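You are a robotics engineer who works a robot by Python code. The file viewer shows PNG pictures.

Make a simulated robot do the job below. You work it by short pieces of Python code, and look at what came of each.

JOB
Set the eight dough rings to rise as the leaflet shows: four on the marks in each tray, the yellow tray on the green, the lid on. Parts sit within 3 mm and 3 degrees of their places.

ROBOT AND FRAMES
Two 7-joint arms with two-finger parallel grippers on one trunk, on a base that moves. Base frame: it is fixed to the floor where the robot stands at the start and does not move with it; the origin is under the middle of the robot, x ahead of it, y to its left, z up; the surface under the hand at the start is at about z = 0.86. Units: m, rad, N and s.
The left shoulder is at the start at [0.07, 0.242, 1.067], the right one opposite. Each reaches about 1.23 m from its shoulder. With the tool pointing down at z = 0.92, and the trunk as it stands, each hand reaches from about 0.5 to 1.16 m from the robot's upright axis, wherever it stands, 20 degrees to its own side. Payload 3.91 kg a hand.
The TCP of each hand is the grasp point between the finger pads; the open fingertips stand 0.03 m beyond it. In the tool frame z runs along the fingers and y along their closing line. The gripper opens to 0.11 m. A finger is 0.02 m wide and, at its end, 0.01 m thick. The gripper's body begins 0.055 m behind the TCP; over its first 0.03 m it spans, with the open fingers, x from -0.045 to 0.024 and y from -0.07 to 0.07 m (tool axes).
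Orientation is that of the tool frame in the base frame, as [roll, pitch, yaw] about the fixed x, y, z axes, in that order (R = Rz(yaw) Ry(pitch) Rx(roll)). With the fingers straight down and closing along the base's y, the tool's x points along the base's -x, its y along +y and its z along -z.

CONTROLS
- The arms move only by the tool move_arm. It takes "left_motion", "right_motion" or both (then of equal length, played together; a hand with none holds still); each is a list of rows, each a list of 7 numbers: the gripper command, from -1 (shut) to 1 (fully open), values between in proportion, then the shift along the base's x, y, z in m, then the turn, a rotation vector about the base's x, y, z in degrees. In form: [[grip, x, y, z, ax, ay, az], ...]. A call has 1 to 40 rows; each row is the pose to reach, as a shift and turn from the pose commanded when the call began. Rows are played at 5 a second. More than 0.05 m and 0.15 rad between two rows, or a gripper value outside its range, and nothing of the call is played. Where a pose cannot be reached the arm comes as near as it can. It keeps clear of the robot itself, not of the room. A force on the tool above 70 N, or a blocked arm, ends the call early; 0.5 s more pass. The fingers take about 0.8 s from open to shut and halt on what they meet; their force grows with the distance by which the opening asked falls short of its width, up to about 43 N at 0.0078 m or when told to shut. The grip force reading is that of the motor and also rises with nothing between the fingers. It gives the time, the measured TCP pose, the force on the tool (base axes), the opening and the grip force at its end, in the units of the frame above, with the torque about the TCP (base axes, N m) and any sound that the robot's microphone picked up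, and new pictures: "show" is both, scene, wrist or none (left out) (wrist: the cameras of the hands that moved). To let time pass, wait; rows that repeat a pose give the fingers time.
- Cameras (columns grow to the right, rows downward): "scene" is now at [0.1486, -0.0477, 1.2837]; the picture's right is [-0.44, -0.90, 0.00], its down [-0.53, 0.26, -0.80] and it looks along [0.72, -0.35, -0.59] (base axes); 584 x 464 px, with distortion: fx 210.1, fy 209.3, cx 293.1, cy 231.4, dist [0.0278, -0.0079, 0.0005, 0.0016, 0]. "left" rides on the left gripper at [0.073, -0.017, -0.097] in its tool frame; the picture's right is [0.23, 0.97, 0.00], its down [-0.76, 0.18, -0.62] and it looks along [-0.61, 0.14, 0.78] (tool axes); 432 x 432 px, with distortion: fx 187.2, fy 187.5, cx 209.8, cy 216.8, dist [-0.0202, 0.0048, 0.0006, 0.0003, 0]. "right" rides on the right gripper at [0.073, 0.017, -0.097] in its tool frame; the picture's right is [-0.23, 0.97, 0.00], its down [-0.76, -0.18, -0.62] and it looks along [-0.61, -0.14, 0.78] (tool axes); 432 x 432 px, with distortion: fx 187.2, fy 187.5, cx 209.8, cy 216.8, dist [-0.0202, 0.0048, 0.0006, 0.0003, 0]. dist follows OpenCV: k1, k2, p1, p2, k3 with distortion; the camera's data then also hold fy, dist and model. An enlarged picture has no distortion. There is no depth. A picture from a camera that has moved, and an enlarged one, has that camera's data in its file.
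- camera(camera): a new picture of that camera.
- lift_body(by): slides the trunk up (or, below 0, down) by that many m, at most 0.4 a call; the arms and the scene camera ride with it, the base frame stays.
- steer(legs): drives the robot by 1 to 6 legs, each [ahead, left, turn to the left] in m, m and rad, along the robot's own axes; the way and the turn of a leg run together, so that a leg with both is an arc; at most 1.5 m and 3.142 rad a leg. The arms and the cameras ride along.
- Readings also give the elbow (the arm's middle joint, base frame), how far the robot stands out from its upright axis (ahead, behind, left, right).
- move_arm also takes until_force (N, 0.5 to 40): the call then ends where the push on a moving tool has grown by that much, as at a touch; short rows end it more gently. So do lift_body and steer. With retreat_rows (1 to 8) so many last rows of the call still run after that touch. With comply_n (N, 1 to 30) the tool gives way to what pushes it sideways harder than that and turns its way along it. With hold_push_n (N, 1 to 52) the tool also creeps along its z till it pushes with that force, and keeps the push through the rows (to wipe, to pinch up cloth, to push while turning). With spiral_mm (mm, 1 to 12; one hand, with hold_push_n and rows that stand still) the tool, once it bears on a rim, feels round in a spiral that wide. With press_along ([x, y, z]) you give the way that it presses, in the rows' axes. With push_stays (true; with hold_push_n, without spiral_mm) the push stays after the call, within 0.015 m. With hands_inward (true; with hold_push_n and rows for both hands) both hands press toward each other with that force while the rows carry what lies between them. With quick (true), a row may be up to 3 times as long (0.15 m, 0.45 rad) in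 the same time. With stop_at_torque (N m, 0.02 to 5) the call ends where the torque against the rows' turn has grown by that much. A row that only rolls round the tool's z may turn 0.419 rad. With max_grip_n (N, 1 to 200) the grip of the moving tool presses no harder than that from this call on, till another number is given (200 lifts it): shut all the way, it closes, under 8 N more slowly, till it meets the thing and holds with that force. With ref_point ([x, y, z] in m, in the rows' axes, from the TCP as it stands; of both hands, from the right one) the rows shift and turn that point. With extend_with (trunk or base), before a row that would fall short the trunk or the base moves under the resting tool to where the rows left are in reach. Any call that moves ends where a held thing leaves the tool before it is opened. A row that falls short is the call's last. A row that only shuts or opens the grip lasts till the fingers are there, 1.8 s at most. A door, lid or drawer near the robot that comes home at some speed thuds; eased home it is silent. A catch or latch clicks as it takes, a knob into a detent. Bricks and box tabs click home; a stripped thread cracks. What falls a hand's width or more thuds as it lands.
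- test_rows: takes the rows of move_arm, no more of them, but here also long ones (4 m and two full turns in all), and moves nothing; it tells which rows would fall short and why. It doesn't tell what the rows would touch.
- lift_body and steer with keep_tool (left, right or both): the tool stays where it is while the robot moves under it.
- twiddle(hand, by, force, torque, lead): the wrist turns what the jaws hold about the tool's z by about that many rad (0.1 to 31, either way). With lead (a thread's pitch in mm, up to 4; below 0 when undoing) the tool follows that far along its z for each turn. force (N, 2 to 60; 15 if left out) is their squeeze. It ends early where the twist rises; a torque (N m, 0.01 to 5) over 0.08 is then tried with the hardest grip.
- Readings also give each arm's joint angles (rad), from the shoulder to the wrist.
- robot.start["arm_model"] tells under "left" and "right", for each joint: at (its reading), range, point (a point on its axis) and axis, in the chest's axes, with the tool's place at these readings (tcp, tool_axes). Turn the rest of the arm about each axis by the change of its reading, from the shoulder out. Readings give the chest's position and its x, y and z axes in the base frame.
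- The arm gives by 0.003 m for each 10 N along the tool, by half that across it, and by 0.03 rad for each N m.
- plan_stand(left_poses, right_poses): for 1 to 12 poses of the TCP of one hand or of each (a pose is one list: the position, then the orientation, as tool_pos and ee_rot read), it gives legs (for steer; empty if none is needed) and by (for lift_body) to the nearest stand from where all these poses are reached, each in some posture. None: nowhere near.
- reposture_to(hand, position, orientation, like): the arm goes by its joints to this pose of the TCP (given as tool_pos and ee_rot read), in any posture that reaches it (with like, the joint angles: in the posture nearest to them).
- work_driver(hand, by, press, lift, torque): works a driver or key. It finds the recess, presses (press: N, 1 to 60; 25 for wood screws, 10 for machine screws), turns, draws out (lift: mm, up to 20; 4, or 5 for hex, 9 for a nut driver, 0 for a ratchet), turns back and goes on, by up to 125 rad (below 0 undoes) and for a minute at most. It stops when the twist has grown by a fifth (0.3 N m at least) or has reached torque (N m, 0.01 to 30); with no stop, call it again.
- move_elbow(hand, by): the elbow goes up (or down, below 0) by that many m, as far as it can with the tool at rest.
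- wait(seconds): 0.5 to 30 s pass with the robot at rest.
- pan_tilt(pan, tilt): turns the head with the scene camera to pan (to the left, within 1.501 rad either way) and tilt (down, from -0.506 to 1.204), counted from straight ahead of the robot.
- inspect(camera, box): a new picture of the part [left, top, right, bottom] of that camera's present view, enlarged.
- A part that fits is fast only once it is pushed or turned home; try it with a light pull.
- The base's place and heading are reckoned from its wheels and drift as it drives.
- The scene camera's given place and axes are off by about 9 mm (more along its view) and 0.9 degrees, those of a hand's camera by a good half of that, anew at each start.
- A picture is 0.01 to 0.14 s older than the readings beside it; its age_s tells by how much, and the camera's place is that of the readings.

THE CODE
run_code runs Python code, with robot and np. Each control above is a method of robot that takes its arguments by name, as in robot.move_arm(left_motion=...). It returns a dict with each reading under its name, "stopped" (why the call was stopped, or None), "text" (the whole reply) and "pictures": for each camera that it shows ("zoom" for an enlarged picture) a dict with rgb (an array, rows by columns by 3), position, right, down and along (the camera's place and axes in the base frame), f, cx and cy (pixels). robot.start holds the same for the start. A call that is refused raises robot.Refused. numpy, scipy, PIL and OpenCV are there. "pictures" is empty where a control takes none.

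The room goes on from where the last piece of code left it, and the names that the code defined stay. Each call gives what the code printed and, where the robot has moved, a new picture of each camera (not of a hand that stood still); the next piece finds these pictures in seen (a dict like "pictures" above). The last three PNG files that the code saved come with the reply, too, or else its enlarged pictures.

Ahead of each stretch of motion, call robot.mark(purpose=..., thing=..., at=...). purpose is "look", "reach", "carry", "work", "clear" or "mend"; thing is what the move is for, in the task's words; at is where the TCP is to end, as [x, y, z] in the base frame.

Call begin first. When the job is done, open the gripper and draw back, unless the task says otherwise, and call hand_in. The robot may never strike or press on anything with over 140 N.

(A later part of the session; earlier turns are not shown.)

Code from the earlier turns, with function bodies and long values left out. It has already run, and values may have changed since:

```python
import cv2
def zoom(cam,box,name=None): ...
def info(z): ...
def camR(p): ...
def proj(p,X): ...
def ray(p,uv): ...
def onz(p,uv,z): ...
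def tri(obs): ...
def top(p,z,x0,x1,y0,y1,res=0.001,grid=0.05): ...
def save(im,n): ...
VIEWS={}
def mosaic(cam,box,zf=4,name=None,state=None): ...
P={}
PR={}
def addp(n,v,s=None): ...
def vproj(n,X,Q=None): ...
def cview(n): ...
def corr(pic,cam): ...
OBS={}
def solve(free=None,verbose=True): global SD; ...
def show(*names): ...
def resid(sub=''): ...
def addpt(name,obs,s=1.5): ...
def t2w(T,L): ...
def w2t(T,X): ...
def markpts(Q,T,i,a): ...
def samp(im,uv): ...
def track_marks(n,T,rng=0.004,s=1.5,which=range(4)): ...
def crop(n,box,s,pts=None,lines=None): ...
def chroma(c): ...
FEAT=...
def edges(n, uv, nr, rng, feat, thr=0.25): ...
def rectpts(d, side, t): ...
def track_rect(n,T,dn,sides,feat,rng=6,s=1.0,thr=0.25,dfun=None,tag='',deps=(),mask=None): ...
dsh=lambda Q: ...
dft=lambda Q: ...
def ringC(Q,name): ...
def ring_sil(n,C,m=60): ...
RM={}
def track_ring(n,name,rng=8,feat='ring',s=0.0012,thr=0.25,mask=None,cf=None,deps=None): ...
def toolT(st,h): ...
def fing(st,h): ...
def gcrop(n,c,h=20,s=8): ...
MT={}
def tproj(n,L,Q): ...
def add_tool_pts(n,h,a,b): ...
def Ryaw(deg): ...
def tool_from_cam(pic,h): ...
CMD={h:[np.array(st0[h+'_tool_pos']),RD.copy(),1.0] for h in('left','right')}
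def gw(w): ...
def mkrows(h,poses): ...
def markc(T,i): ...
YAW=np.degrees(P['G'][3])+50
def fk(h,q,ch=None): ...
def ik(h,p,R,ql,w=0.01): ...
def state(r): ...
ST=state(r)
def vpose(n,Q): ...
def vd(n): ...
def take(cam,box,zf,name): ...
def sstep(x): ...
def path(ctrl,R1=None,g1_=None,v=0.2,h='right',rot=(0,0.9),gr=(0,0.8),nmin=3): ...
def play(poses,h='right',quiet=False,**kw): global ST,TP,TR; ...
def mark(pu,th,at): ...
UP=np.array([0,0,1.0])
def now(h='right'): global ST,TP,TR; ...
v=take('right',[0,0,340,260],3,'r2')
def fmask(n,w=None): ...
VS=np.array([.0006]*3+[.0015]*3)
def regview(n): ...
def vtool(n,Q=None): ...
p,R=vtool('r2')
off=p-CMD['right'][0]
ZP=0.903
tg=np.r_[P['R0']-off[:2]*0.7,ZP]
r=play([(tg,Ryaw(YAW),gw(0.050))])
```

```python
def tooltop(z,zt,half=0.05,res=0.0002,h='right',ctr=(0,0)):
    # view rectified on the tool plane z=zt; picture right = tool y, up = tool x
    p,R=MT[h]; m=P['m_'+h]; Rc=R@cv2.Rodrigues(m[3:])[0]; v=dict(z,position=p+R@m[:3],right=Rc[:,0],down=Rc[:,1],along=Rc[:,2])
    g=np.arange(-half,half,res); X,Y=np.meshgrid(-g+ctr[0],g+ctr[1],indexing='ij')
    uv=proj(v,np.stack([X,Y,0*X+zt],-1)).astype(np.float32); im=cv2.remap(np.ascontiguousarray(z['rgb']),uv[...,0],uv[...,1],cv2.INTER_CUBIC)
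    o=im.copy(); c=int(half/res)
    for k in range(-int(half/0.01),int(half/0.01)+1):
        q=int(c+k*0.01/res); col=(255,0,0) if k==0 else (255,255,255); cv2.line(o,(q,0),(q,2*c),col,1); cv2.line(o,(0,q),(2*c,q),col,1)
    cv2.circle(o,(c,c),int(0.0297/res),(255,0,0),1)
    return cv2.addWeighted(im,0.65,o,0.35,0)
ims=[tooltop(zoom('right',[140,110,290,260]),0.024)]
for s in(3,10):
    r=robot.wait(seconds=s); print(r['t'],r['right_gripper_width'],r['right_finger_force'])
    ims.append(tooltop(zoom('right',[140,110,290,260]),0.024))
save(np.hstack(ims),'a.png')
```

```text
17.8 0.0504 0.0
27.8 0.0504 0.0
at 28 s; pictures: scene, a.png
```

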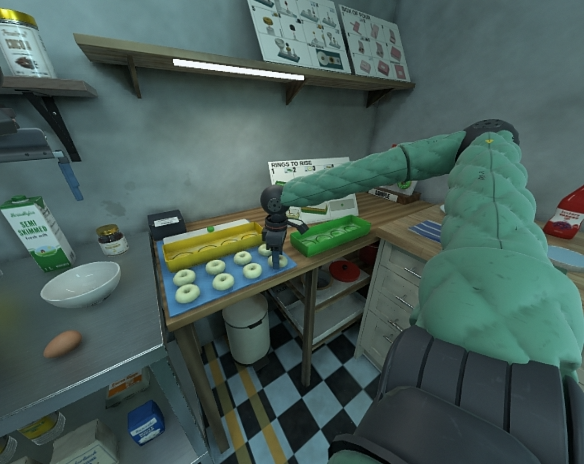

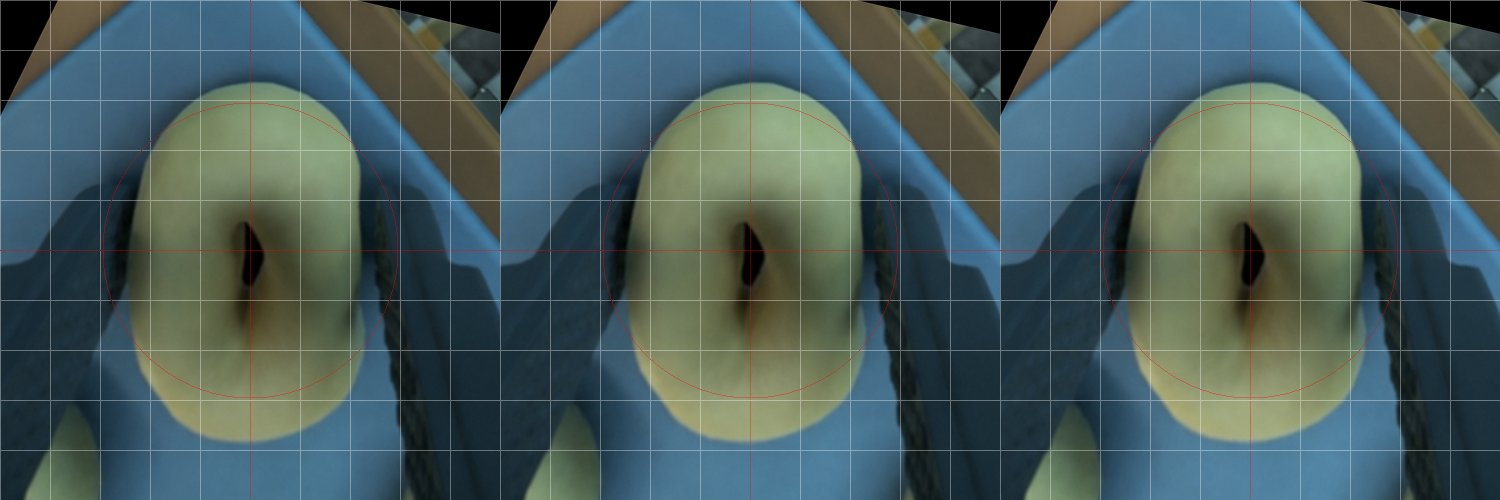

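```python
p0=CMD['right'][0].copy(); tg=p0+Ryaw(YAW)@np.array([-0.0007,-0.001,0]); Y2=YAW-92
mark('mend','first dough ring (press it back to round)',tg)
def chain(*segs):
    sv=list(CMD['right']); out=[]
    for kw in segs:
        ps=path(**kw); out+=ps; CMD['right']=list(ps[-1])
    CMD['right']=sv; return out
ps=path([p0+UP*0.04,tg+UP*0.042],Ryaw(Y2),gw(0.084),v=0.1,rot=(0.0,1),gr=(0,0.3))
ps=[(p0+UP*0.006,Ryaw(YAW),gw(0.062)),(p0+UP*0.02,Ryaw(YAW),gw(0.074))]+[(np.r_[p[:2],min(tg[2]+0.042,p0[2]+0.03+0.004*i)],R,gw(0.084)) for i,(p,R,g) in enumerate(ps)]
ps=[(p0,Ryaw(YAW),gw(0.058))]+ps
r=play(ps)
z=zoom('right',[140,90,290,240]); save(tooltop(z,0.066),'a.png')
```

```text
t 32.7 rows 20 tcp [ 0.562  -0.2231  0.946 ] read [0.5608, -0.2212, 0.9458] err mm [-1.2 -0.9  1. ] rot err [-0.14 -0.13 -0.12] w 0.0842 gf 0.1 F [0.2, 0.0, -0.6] T [0.01, -0.02, -0.03]
{"right joints allow a turn about the tool's z of": [1.571, -4.712]}
  q [-0.236, 2.068, 0.15, 2.225, 1.892, -1.19, 1.641] elbow [0.1658, -0.4892, 1.3142] chest [0.0113, 0.2237, 1.0652] base [-0.0002, 0.2264, -0.005]
at 33 s; pictures: scene, right, a.png
```

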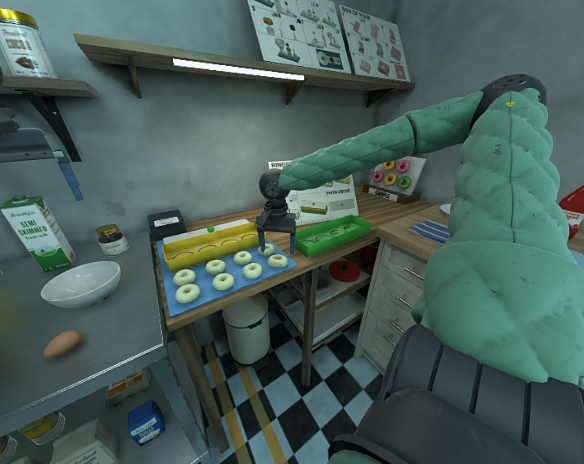

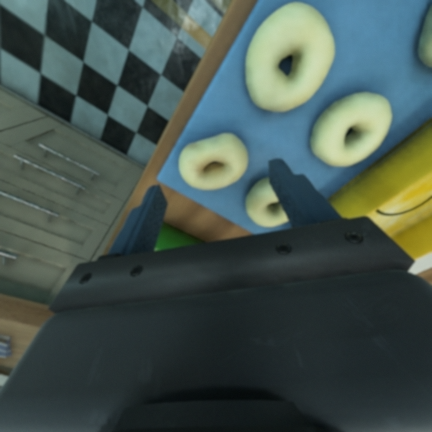

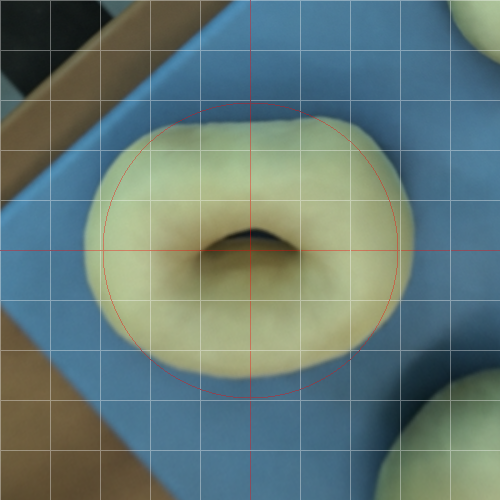

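```python
v=take('right',[150,0,432,250],3,'r3')
for rng in(10,6):
    print([track_ring('r3','R%d'%i,rng,mask=fmask('r3')) for i in(1,4,5)]); solve()
show('rd','rz','R1','R4','G','Y','m_right','v_r3'); resid('r3')
ps=path([tg],v=0.1)+[(tg,Ryaw(Y2),gw(w)) for w in(0.072,0.064,0.058,0.053)]
r=play(ps,max_grip_n=200)
z=zoom('right',[140,110,290,260]); save(tooltop(z,0.024),'a.png')
z=zoom('scene',[230,215,328,293],'b.png')
```

```text
[49, 32, 59]
[57, 32, 60]
rd [0.02, 0.0097, 0.0125] +- [0.0013, 0.0014, 0.0007]
rz [0.8789] +- [0.001]
R1 [0.5807, -0.1333] +- [0.0004, 0.0003]
R4 [0.6397, -0.2382] +- [0.0004, 0.0004]
G [0.537, -0.4968, 0.8706, -0.2155] +- [0.0005, 0.0005, 0.001, 0.0011]
Y [0.7758, -0.1299, 0.8786, -0.2151] +- [0.0005, 0.0004, 0.001, 0.0011]
m_right [-0.0041, 0.0057, -0.0032, -0.0007, 0.0023, 0.0038] +- [0.0002, 0.0006, 0.0008, 0.0012, 0.001, 0.001]
v_r3 [0.0002, -0.0003, -0.0004, 0.0004, 0.0005, -0.0001] +- [0.0004, 0.0004, 0.0004, 0.0014, 0.0014, 0.0014]
{'R1@r3': (57, 0.39), 'R4@r3': (32, 0.36), 'R5@r3': (60, 0.39)}
t 35.2 rows 8 tcp [ 0.562  -0.2212  0.9044] read [0.563, -0.2226, 0.9041] err mm [-1.2  0.9  1.4] rot err [0.08 0.23 0.04] w 0.0529 gf 1.4 F [-0.5, 0.3, -0.1] T [0.01, 0.01, -0.03]
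{'left_mean force': [-0.03, -0.1, -0.1], 'right_mean force': [-0.11, 0.09, 0.08], "right joints allow a turn about the tool's z of": [1.571, -4.712]}
  q [-0.314, 2.065, 0.143, 2.231, 1.84, -1.131, 1.66] elbow [0.1838, -0.4935, 1.3043] chest [0.0114, 0.2236, 1.0652] base [-0.0002, 0.2264, -0.005]
at 35 s; pictures: scene, right, a.png, b.png
```

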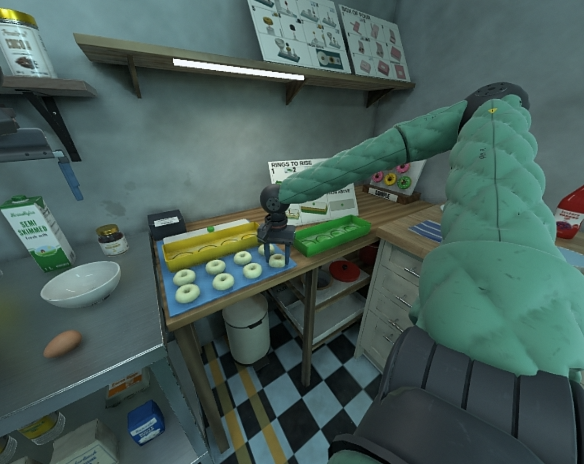

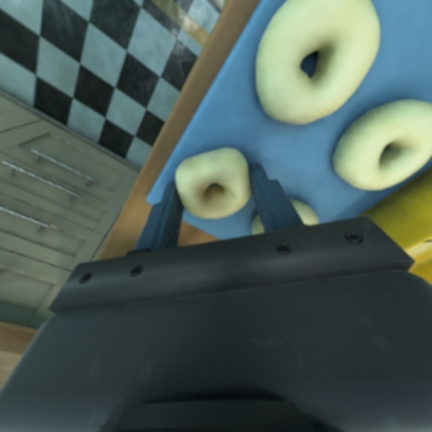

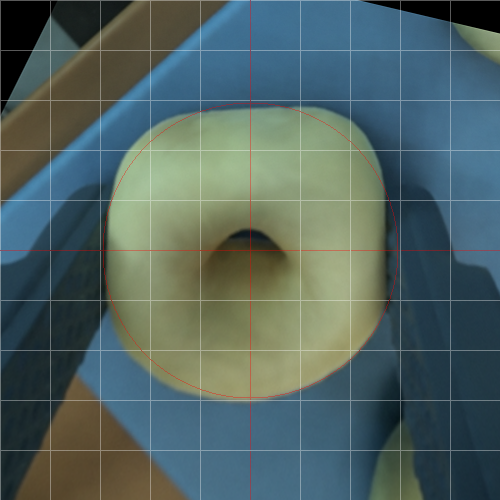

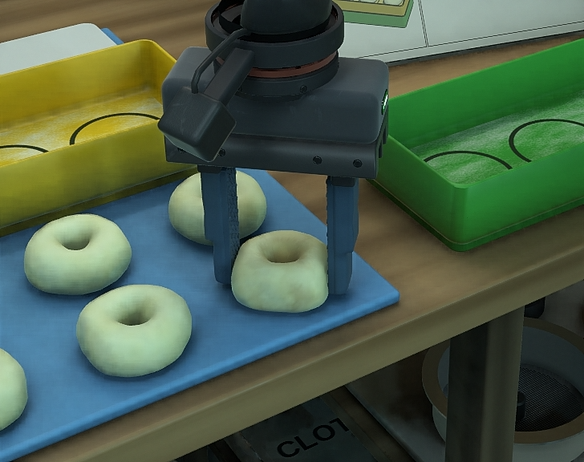

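```python
r=play([(tg,Ryaw(Y2),gw(0.064))])
z=zoom('right',[140,110,290,260]); save(tooltop(z,0.024),'a.png')
z=zoom('scene',[230,215,328,293],'b.png')
```

```text
t 35.8 rows 1 tcp [ 0.5619 -0.2219  0.9029] read [0.5632, -0.2225, 0.9039] err mm [-1.3  0.2 -0.1] rot err [-0.19 -0.13 -0.03] w 0.0639 gf 0.1 F [-0.8, -0.5, -0.3] T [-0.02, 0.01, 0.01]
{'left_mean force': [0.09, -0.09, 0.21], 'right_mean force': [-0.14, -0.25, 0.25], "right joints allow a turn about the tool's z of": [1.571, -4.712]}
  q [-0.312, 2.066, 0.141, 2.232, 1.831, -1.127, 1.667] elbow [0.1857, -0.4894, 1.3054] chest [0.0114, 0.2236, 1.0652] base [-0.0002, 0.2264, -0.005]
at 36 s; pictures: scene, right, a.png, b.png
```

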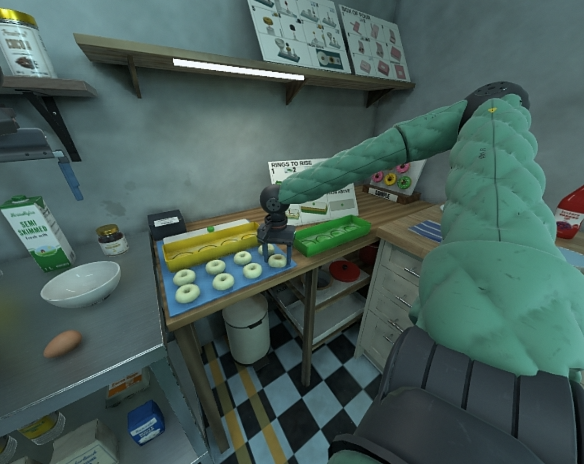

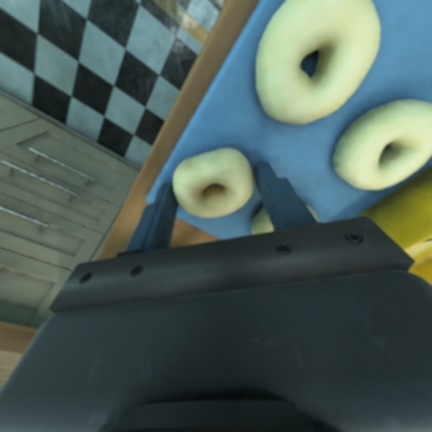

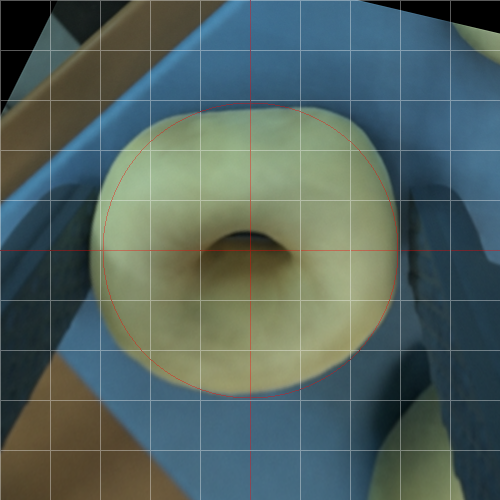

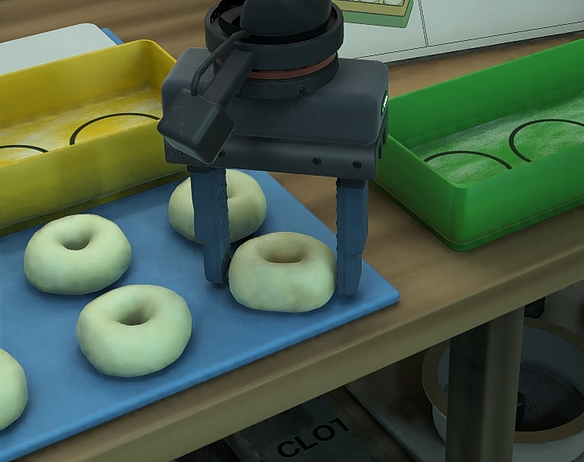

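```python
r=play([(tg,Ryaw(Y2),gw(w)) for w in(0.056,0.0498)])
z=zoom('right',[140,110,290,260]); a=tooltop(z,0.024)
m=markc('G',0); hv=np.r_[m[:2],0.955]
mark('carry','first dough ring',np.r_[m[:2],0.905])
r=play(path([np.r_[tg[:2],0.985],np.r_[m[:2],0.985],hv],Ryaw(YAW),v=0.2,rot=(0.1,0.95)))
z=zoom('right',[140,110,290,260]); save(np.hstack([a,tooltop(z,0.024)]),'a.png')
z=zoom('scene',[290,185,388,263],'b.png')
```

```text
t 36.8 rows 2 tcp [ 0.5627 -0.2208  0.9041] read [0.5628, -0.2225, 0.9043] err mm [-0.6  1.3  1.1] rot err [-0.06  0.01 -0.06] w 0.0486 gf 1.8 F [0.2, -0.5, -0.4] T [-0.01, 0.01, -0.02]
{'left_mean force': [-0.05, -0.17, 0.09], 'right_mean force': [-0.34, -0.07, 0.31], "right joints allow a turn about the tool's z of": [1.571, -4.712]}
  q [-0.312, 2.066, 0.141, 2.232, 1.834, -1.129, 1.663] elbow [0.1854, -0.4876, 1.3008] chest [0.0114, 0.2236, 1.0652] base [-0.0002, 0.2264, -0.005]
t 41.2 rows 20 tcp [ 0.5081 -0.614   0.9556] read [0.5106, -0.6138, 0.9558] err mm [-3.3 -0.1  0.6] rot err [-0.02  0.04 -0.04] w 0.0484 gf 0.9 F [-0.2, 0.1, 0.2] T [0.0, -0.01, 0.0]
{"right joints allow a turn about the tool's z of": [4.363, -2.269]}
  q [0.532, 1.923, -0.682, 1.716, 1.848, -1.403, -0.74] elbow [0.0132, -0.5347, 1.2214] chest [0.0097, 0.2211, 1.0669] base [-0.0002, 0.2264, -0.005]
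at 41 s; pictures: scene, right, a.png, b.png
```

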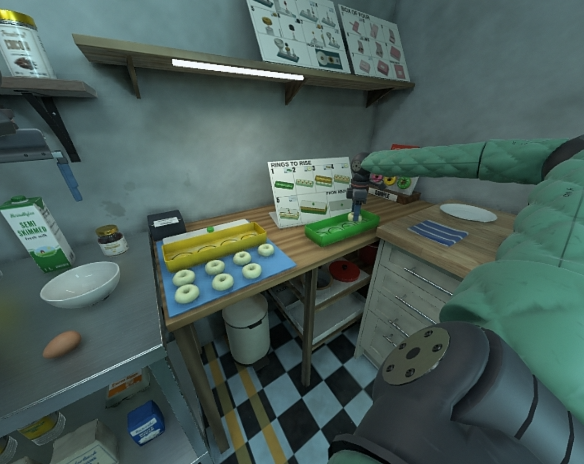

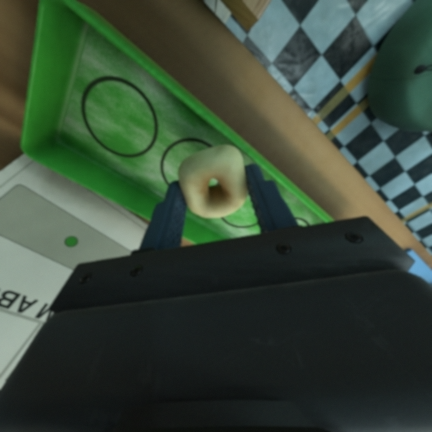

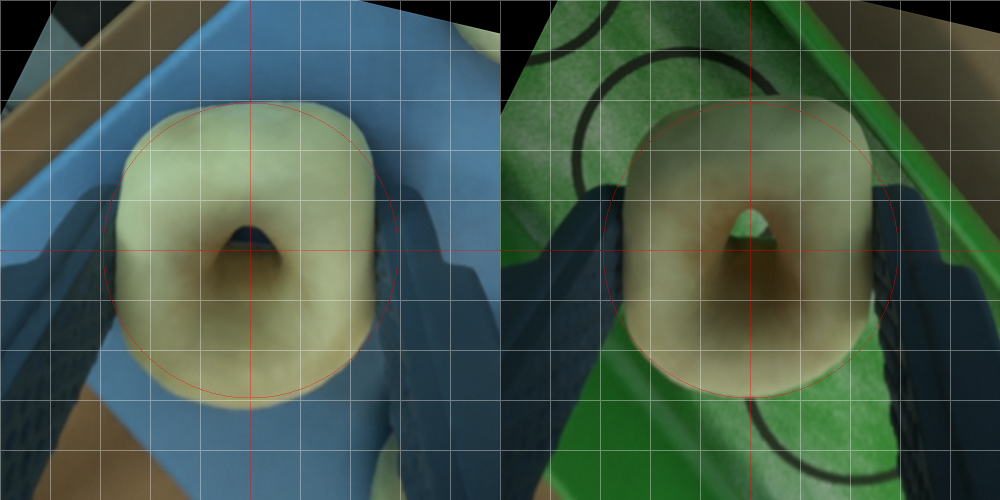

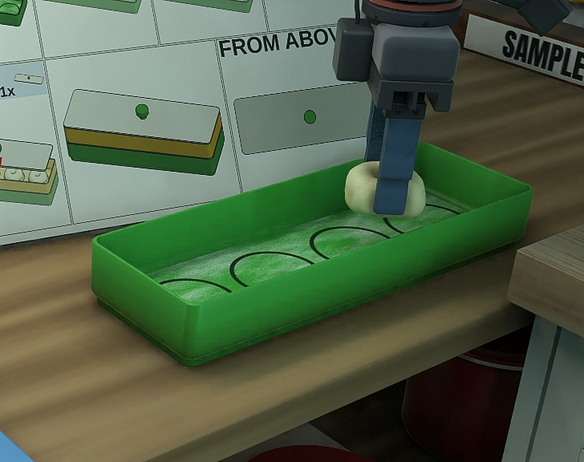

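```python
print(r['text'])
sv=list(CMD['right']); CMD['right']=[tg,Ryaw(Y2),0]
print(np.array([p for p,R,g in path([np.r_[tg[:2],0.985],np.r_[m[:2],0.985],hv],Ryaw(YAW),v=0.2,rot=(0.1,0.95))])); CMD['right']=sv
v=take('scene',[150,150,420,322],6,'s4'); save(v['rgb'],'a.png')
v=take('right',[0,0,340,300],3,'r4'); save(v['rgb'],'b.png')
save(np.vstack([top(cview(n),0.9085,0.38,0.68,-0.82,-0.25,0.0007) for n in('s1','s4','r4')]),'c.png')
```

```text
t: 41.2
left_tool_pos: [0.7405, 0.2169, 1.1739]
left_ee_rot: [3.14, -0.003, 3.139]
left_ft_force: [-0.2, 1.2, 0.0]
left_ft_torque: [-0.03, 0.03, 0.03]
left_gripper_width: 0.11
left_finger_force: 0.0
left_joint angles: [1.705, 0.396, -1.164, 1.634, 1.733, -2.012, 1.3]
left_elbow: [0.5769, 0.646, 1.1485]
right_tool_pos: [0.5106, -0.6138, 0.9558]
right_ee_rot: [-3.14, -0.001, -2.484]
right_ft_force: [-0.2, 0.1, 0.2]
right_ft_torque: [0.0, -0.01, 0.0]
right_gripper_width: 0.0484
right_finger_force: 0.9
right_joint angles: [0.532, 1.923, -0.682, 1.716, 1.848, -1.403, -0.74]
right_elbow: [0.0132, -0.5347, 1.2214]
right joints allow a turn about the tool's z of: [4.363, -2.269]
trunk travel left (down, up): [-0.512, 0.428]
robot x, y, heading: [-0.0002, 0.2264, -0.005]
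stands out: [0.796, 0.27, 0.506, 0.899]
chest position: [0.0097, 0.2211, 1.0669]
chest axes: [[1.0, -0.0023, -0.0075], [0.0023, 1.0, 0.0046], [0.0075, -0.0046, 1.0]]
head pan, tilt: [-0.798, 0.499]
[[ 0.5632 -0.2222  0.9062]
 [ 0.5631 -0.2233  0.9153]
 [ 0.5625 -0.228   0.9289]
 [ 0.561  -0.2391  0.9442]
 [ 0.5586 -0.2574  0.9578]
 [ 0.5554 -0.2812  0.9683]
 [ 0.5517 -0.309   0.9758]
 [ 0.5477 -0.3392  0.9808]
 [ 0.5435 -0.3711  0.9837]
 [ 0.5392 -0.4037  0.9849]
 [ 0.5349 -0.4364  0.9849]
 [ 0.5306 -0.4683  0.9844]
 [ 0.5266 -0.499   0.9834]
 [ 0.5228 -0.5277  0.9816]
 [ 0.5193 -0.5536  0.979 ]
 [ 0.5163 -0.5762  0.9755]
 [ 0.5139 -0.5945  0.9709]
 [ 0.5122 -0.6074  0.9649]
 [ 0.5114 -0.6133  0.9581]
 [ 0.5113 -0.6139  0.955 ]]
at 41 s; pictures: a.png, b.png, c.png
```

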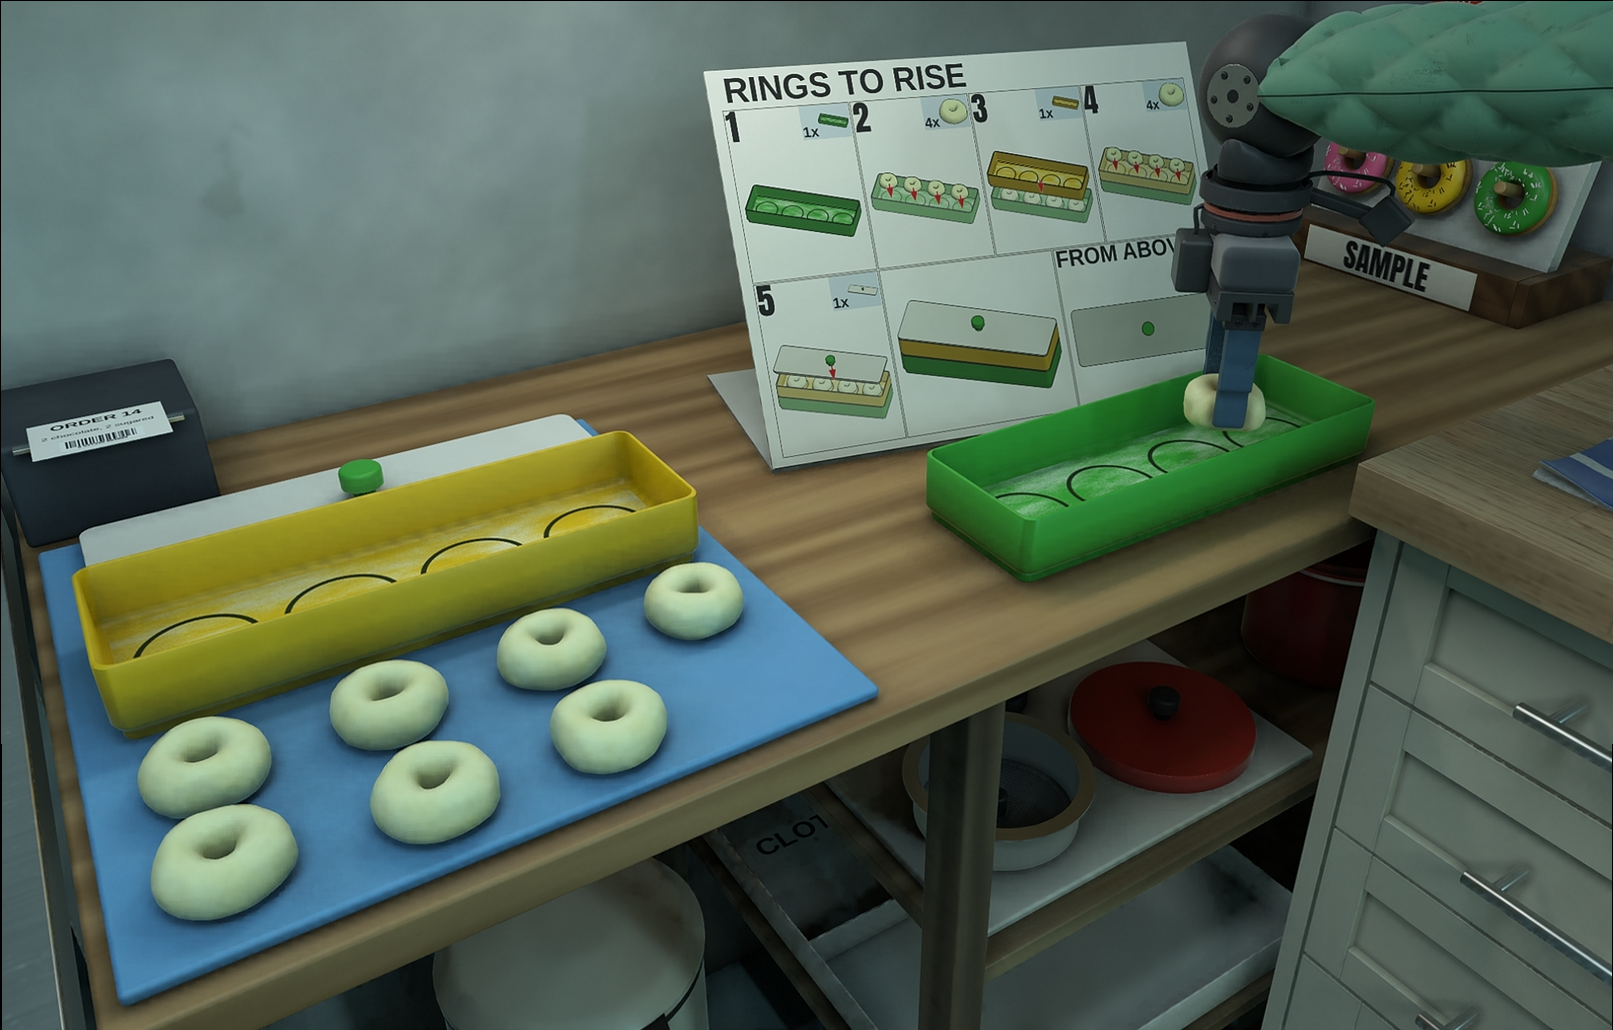

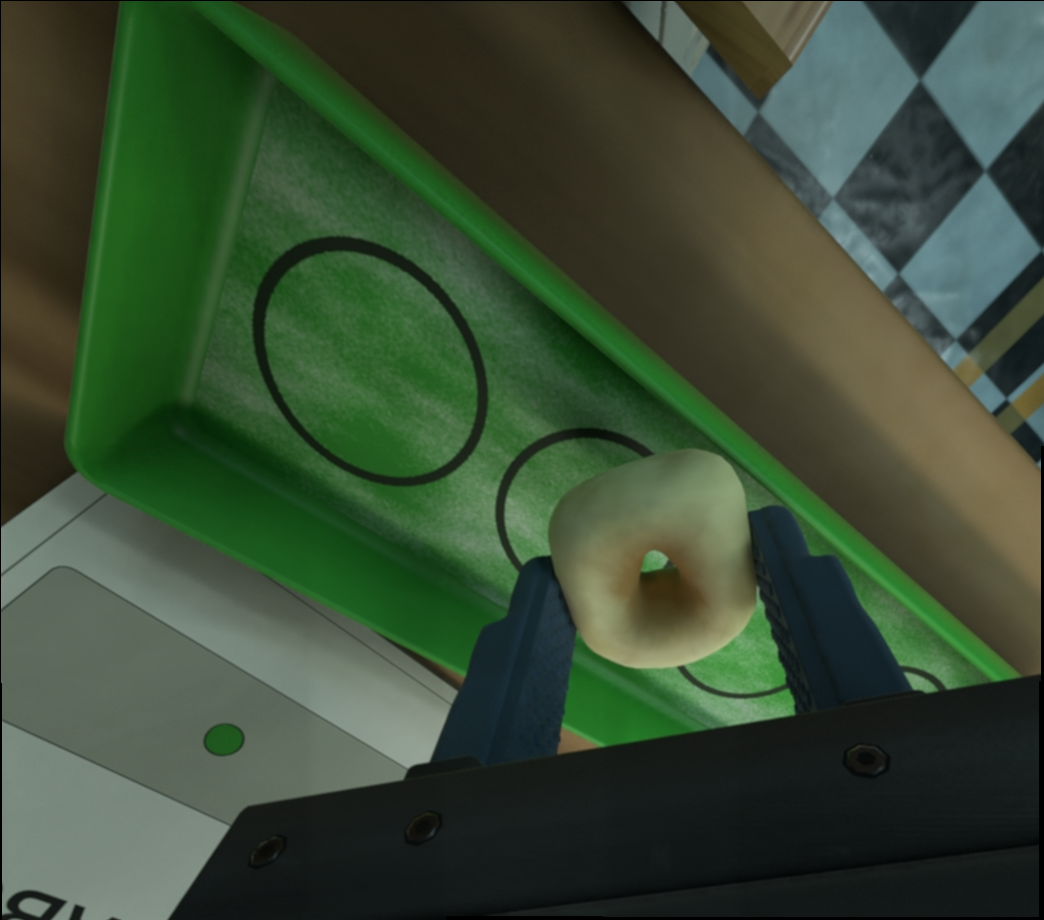

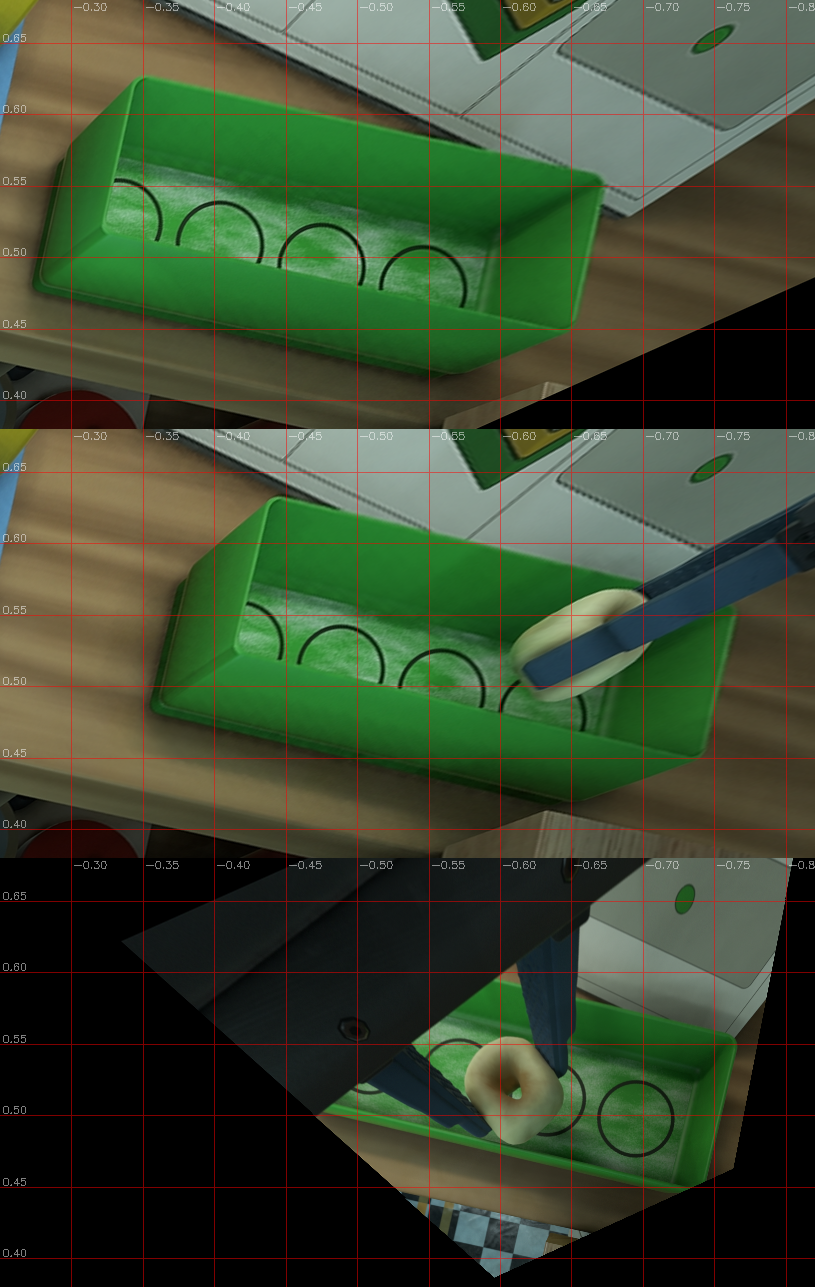

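```python
addp('G2',[0.5395,-0.5905,P['G'][2],-0.229],[.05,.05,.02,.2]); OBS['G2z']=((lambda Q:np.array([(Q['G2'][2]-Q['G'][2])/0.0002])),['G','G2'])
for rng in(0.005,0.002):
    print(track_marks('r4','G2',rng,1.2),track_marks('s4','G2',rng,0.7),track_marks('s4','Y',rng,0.7),[track_ring('s4','R%d'%i,6) for i in(1,2,4,5)]); solve()
print(track_rect('r4','G2','td',[(0,-1,-0.4),(3,-0.3,1)],'G',6,2)); solve()
show('G','G2','Y','v_r4','v_s4','m_right'); resid('4')
p,R=vtool('r4'); print(p,p-CMD['right'][0])
addp('H0',p+R@[0,0,0.024])
for rng in(14,8):
    print(track_ring('r4','H0',rng,mask=fmask('r4'),deps=['H0'],thr=0.15),track_ring('s4','H0',rng*0.6,mask=lambda uv:(uv[:,0]<1203)|(uv[:,0]>1256),deps=['H0'])); solve(['H0'])
print('in tool',R.T@(P['H0']-p),SD['H0']); resid('H0')
save(np.hstack([crop('r4',[520,430,780,690],2,pts=RM['H0@r4'],lines=[ring_sil('r4',P['H0'])[0]]),crop('s4',[1160,335,1290,465],4,pts=RM['H0@s4'],lines=[ring_sil('s4',P['H0'])[0]])]),'a.png')
del OBS['H0@r4'],OBS['H0@s4']
print([markc('G2',i) for i in range(4)])
```

```text
88 74 76 [56, 60, 53, 58]
88 74 76 [56, 60, 54, 58]
16
G [0.5367, -0.497, 0.8705, -0.2159] +- [0.0004, 0.0004, 0.001, 0.001]
G2 [0.5399, -0.59, 0.8704, -0.2324] +- [0.0005, 0.0005, 0.001, 0.0017]
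Y [0.7757, -0.13, 0.8785, -0.2155] +- [0.0004, 0.0004, 0.001, 0.0009]
v_r4 [-0.0, 0.0007, -0.0001, -0.0003, -0.0005, -0.0005] +- [0.0005, 0.0004, 0.0004, 0.0013, 0.0013, 0.0013]
v_s4 [-0.0001, 0.0, -0.0004, 0.0001, 0.0005, -0.0004] +- [0.0005, 0.0005, 0.0005, 0.0009, 0.0009, 0.0008]
m_right [-0.0041, 0.0058, -0.0033, -0.0006, 0.002, 0.0039] +- [0.0002, 0.0006, 0.0008, 0.0011, 0.001, 0.001]
{'R4@s0': (60, 0.31), 'R4@l0': (37, 0.51), 'R4@r0': (51, 0.35), 'R4@s1': (54, 0.3), 'R4@r1': (60, 0.45), 'R4@r2': (26, 0.44), 'R4@r3': (32, 0.36), 'mkG2@r4': (88, 0.2), 'mkG2@s4': (74, 0.14), 'mkY@s4': (76, 0.08), 'R1@s4': (56, 0.38), 'R2@s4': (60, 0.44), 'R4@s4': (54, 0.34), 'R5@s4': (58, 0.45), 'tdG2@r4': (16, 0.84)}
[ 0.5086 -0.6139  0.9562] [-0.0027 -0.      0.0012]
24 41
24 43
in tool [ 0.0016 -0.0004  0.0277] [0.0003 0.0004 0.0003]
{'H0@r4': (24, 0.54), 'H0@s4': (43, 1.04)}
[array([ 0.5123, -0.7067,  0.8704]), array([ 0.5307, -0.6289,  0.8704]), array([ 0.5491, -0.5511,  0.8704]), array([ 0.5675, -0.4733,  0.8704])]
at 41 s; pictures: a.png
```

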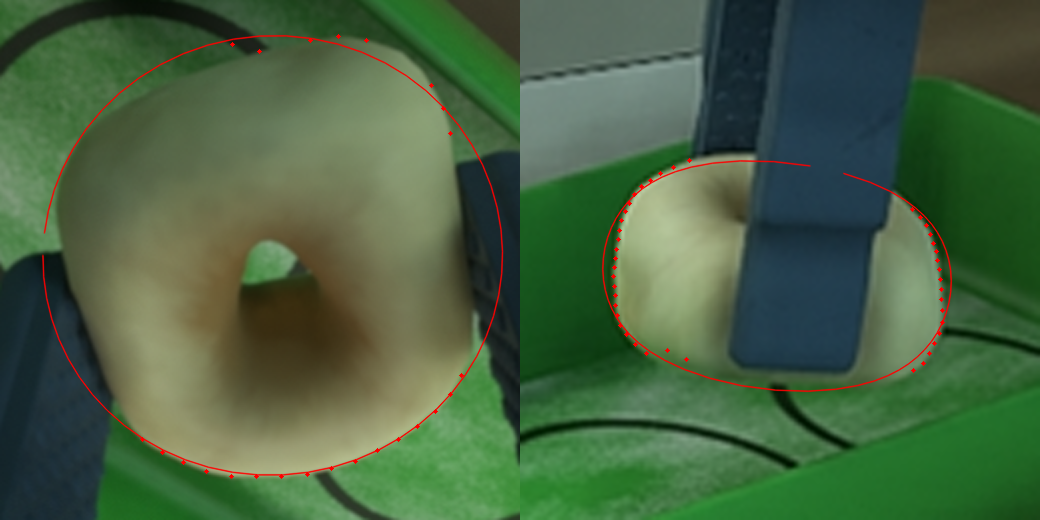

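```python
VS=np.array([.001]*3+[.0015]*3)
for n in VIEWS:
    if VIEWS[n]['cam']!='scene': PR['v_'+n]=(np.zeros(6),VS.copy())
cnt=[10]
def look(T,box=(0,0,400,270),zf=3,name=None,pic='a.png'):
    cnt[0]+=1; n='r%d'%cnt[0]; v=take('right',list(box),zf,n)
    for rng in(0.005,0.002):
        k=track_marks(n,T,rng,1.0); solve(['v_'+n])
    p,R=vtool(n); print(n,'mark pts',k,'tool',p,'minus cmd mm',((p-CMD['right'][0])*1e3).round(1),'v',P['v_'+n]); resid('@'+n)
    if pic: save(crop(n,[0,0,v['rgb'].shape[1],v['rgb'].shape[0]],0.8,lines=[vproj(n,markpts(P,T,i,np.linspace(0,6.3,60))) for i in range(4)]),pic)
    return n,p,R
held=np.array([0.001,0,0])
m=markc('G2',1); tg=np.r_[(m-Ryaw(YAW)@held)[:2],0.916]
mark('carry','first dough ring',np.r_[tg[:2],0.907])
r=play(path([np.r_[tg[:2],0.957],np.r_[tg[:2],0.94],tg],v=0.08))
n,p,R=look('G2'); print('ring - mark mm',((p+R@(held+[0,0,.027])-m)*1e3).round(1))
z=zoom('scene',[290,185,388,263],'b.png')
```

```text
t 42.9 rows 6 tcp [ 0.5289 -0.6275  0.9162] read [0.529, -0.6276, 0.9171] err mm [-2.6  0.8  0.2] rot err [-0.04  0.06 -0.07] w 0.0484 gf 0.5 F [0.6, -0.8, -0.7] T [0.0, -0.01, 0.02]
{"right joints allow a turn about the tool's z of": [4.363, -2.269]}
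  q [0.496, 1.857, -0.675, 1.662, 1.805, -1.384, -0.749] elbow [0.0331, -0.5401, 1.1972] chest [0.0099, 0.2211, 1.0669] base [-0.0002, 0.2264, -0.005]
r11 mark pts 92 tool [ 0.5279 -0.628   0.9167] minus cmd mm [-3.6  0.3  0.7] v [-0.     -0.0005 -0.0011  0.0002 -0.0006 -0.    ]
{'mkG2@r11': (92, 0.62)}
ring - mark mm [-3.6  0.3 19.4]
at 43 s; pictures: scene, right, a.png, b.png
```

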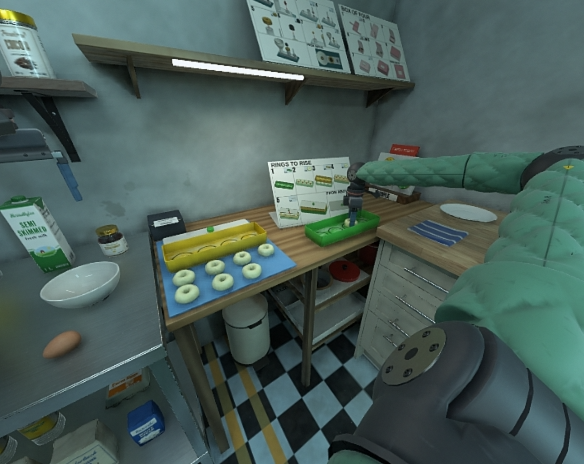

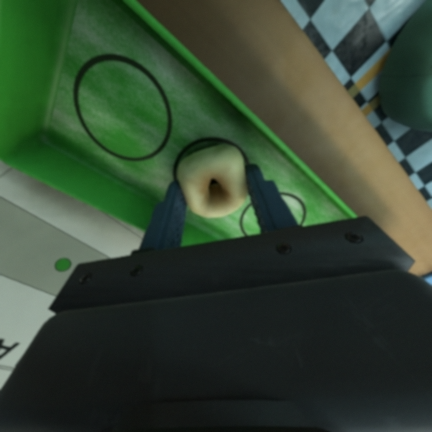

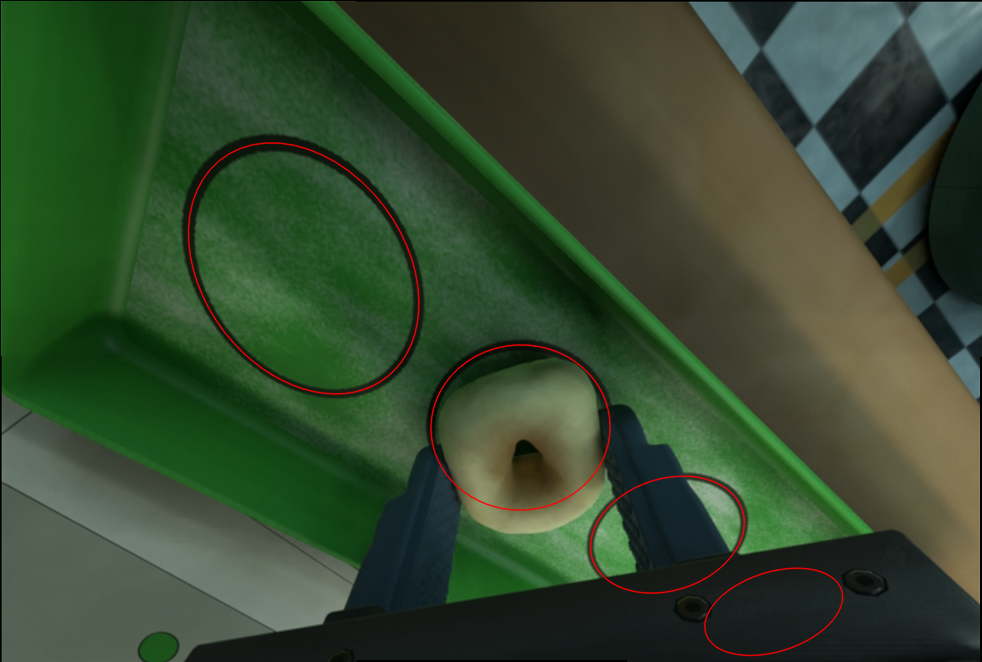

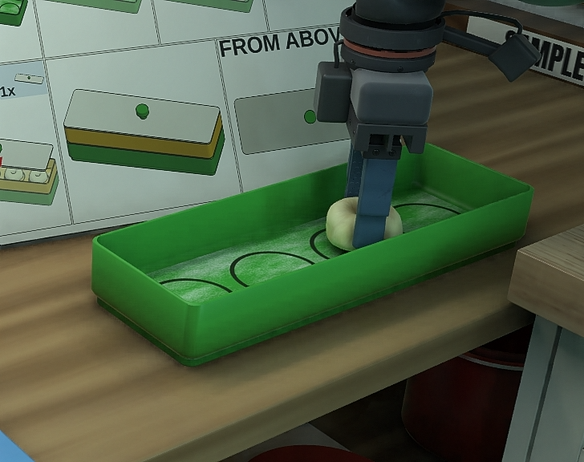

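```python
e=(p+R@(held+[0,0,.027])-m); c=CMD['right'][0]; tg=np.r_[c[:2]-e[:2],0.9065]
r=play([(np.r_[tg[:2],0.913],Ryaw(YAW),CMD['right'][2]),(np.r_[tg[:2],0.909],Ryaw(YAW),CMD['right'][2]),(tg,Ryaw(YAW),CMD['right'][2])],quiet=True)
n,p,R=look('G2'); print('ring - mark mm',((p+R@(held+[0,0,.025])-m)*1e3).round(1))
z=zoom('right',[140,110,290,260]); save(tooltop(z,0.024),'b.png')
```

```text
t 44.0 rows 3 tcp [ 0.5337 -0.6295  0.9066] read [0.5341, -0.6283, 0.9081] err mm [-1.4 -1.   0.1] rot err [-0.13  0.03 -0.13] w 0.0484 gf 0.0 F [0.6, -0.2, 0.8] T [0.03, 0.01, 0.03]
{"right joints allow a turn about the tool's z of": [3.84, -2.269]}
r12 mark pts 87 tool [ 0.5325 -0.6284  0.9076] minus cmd mm [-2.6  0.2  1.1] v [ 0.0014  0.0002 -0.0012 -0.0002  0.0006 -0.0007]
{'mkG2@r12': (87, 0.25)}
ring - mark mm [ 1.  -0.2 12.3]
at 44 s; pictures: scene, right, a.png, b.png
```

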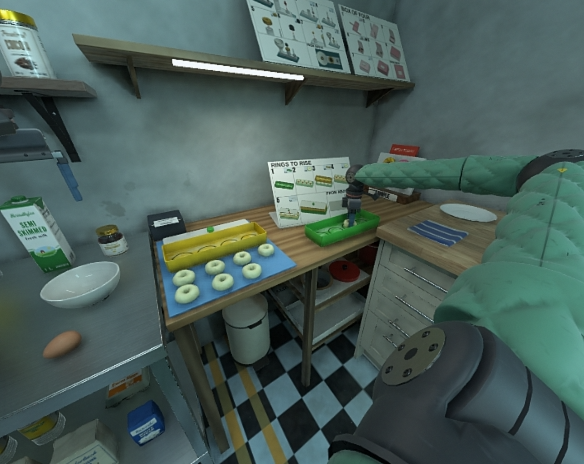

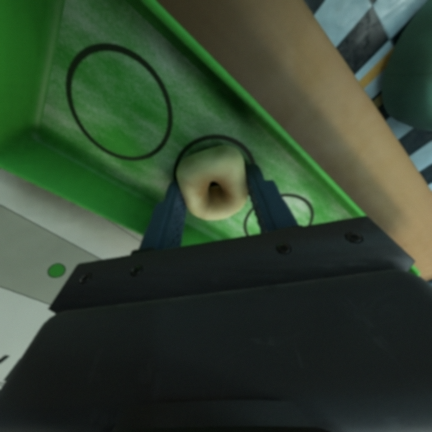

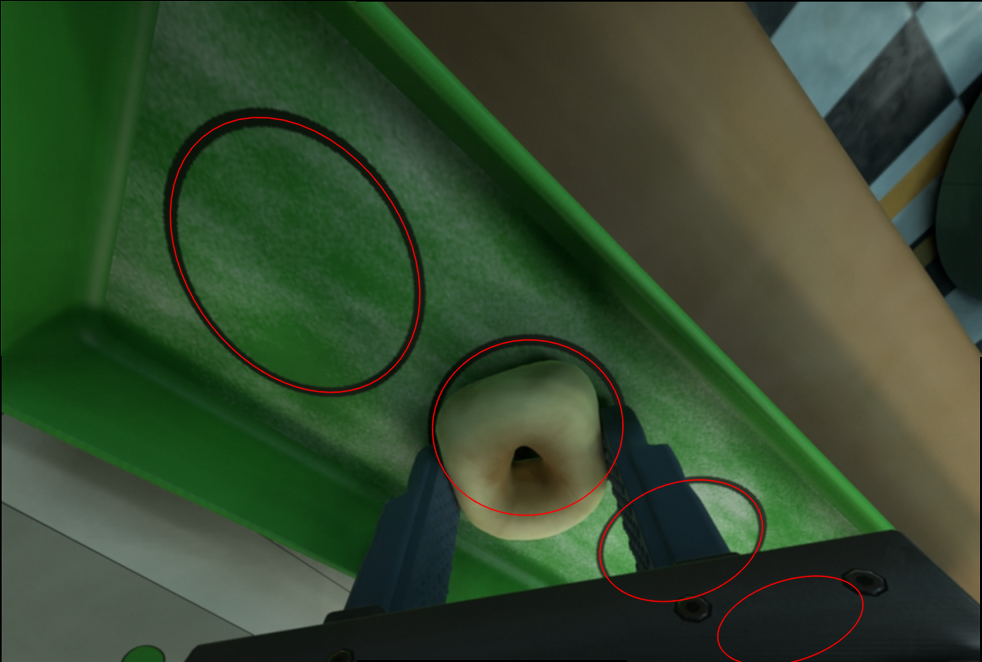

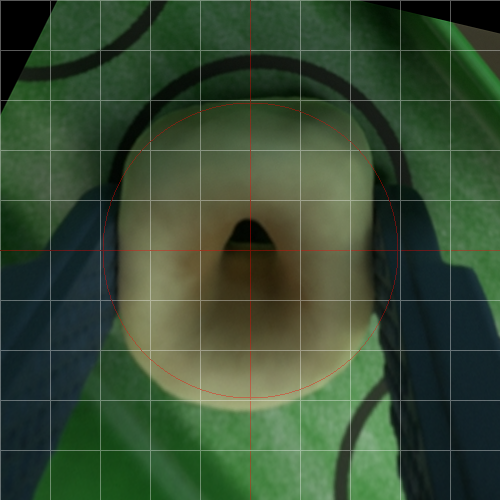

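```python
FEAT['rg']=lambda c:(chroma(c)[...,0]-chroma(c)[...,1])*2.5+np.log(c[...,0]+10)*0.5
FEAT['ry']=lambda c:np.log(c[...,1]+10)*0.8+np.log(c[...,2]+10)*0.4
def ring_on(n,m,feat='rg',hz=0.0103,rngs=(16,10),pic='b.png',mask=None):
    addp('H',np.r_[m[:2],m[2]+hz],[.02,.02,1e-5])
    for rng in rngs:
        k=track_ring(n,'H',rng,feat=feat,mask=mask or (fmask(n) if VIEWS[n]['cam']=='right' else None),deps=['H'],thr=0.15,s=0.002); solve(['H'])
    rs=OBS['H@'+n][0](P)*2; del OBS['H@'+n]
    print('ring-mark mm',((P['H']-m)[:2]*1e3).round(1),'pts',k,'outline dev mm: min %.1f max %.1f'%(-rs.max(),-rs.min()))
    c=vproj(n,P['H'])[0].astype(int); sil=ring_sil(n,P['H'])[0]; h=int(np.ptp(sil,axis=0).max()*0.7)
    im=crop(n,[max(0,c[0]-h),max(0,c[1]-h),c[0]+h,c[1]+h],250/h,pts=RM['H@'+n],lines=[ring_sil(n,np.r_[m[:2],m[2]+hz])[0]]); im=(255*(im/255)**0.7).astype(np.uint8)
    if pic: save(im,pic)
    return P['H'].copy(),im
H,_=ring_on(n,m,hz=0.011)
```

```text
ring-mark mm [ 2.  -0.4] pts 32 outline dev mm: min -1.3 max 2.1
at 44 s; pictures: b.png
```

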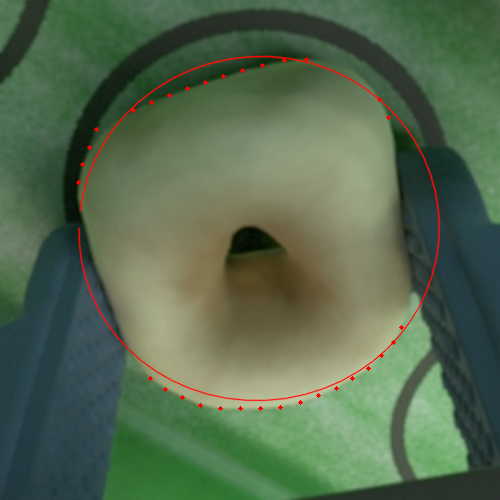

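```python
tg=CMD['right'][0]+[-0.0017,0,0]; g=CMD['right'][2]
r=play([(tg,Ryaw(YAW),g)],quiet=True)
mark('clear','first dough ring',tg)
r=play([(tg,Ryaw(YAW),gw(0.058)),(tg,Ryaw(YAW),gw(0.067))],quiet=True)
n,p,R=look('G2',pic=None); H,_=ring_on(n,m,hz=0.011)
z=zoom('right',[140,110,290,260]); save(tooltop(z,0.026),'a.png')
z=zoom('scene',[290,185,388,263],'c.png')
```

```text
t 44.5 rows 1 tcp [ 0.5308 -0.6293  0.907 ] read [0.532, -0.6289, 0.9066] err mm [-2.5 -0.8  0.5] rot err [-0.1  -0.03 -0.11] w 0.0484 gf 0.1 F [1.3, 0.3, 1.4] T [0.02, 0.0, 0.0]
{"right joints allow a turn about the tool's z of": [3.84, -2.269]}
t 45.2 rows 2 tcp [ 0.5317 -0.63    0.9062] read [0.5319, -0.6295, 0.906] err mm [-1.7 -1.5 -0.3] rot err [-0.03  0.12 -0.04] w 0.0673 gf 0.0 F [-0.1, 0.1, 0.0] T [0.02, -0.01, 0.01]
{'left_mean force': [0.21, -0.09, 0.15], 'right_mean force': [0.39, 0.43, 0.57], "right joints allow a turn about the tool's z of": [3.84, -2.269]}
r13 mark pts 84 tool [ 0.5315 -0.6287  0.9063] minus cmd mm [-1.9 -0.1 -0.2] v [ 0.0013  0.0003  0.0002 -0.0002  0.0003  0.0004]
{'mkG2@r13': (84, 0.41)}
ring-mark mm [ 1.3 -0.5] pts 46 outline dev mm: min -2.1 max 2.4
at 45 s; pictures: scene, right, b.png, a.png, c.png
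```

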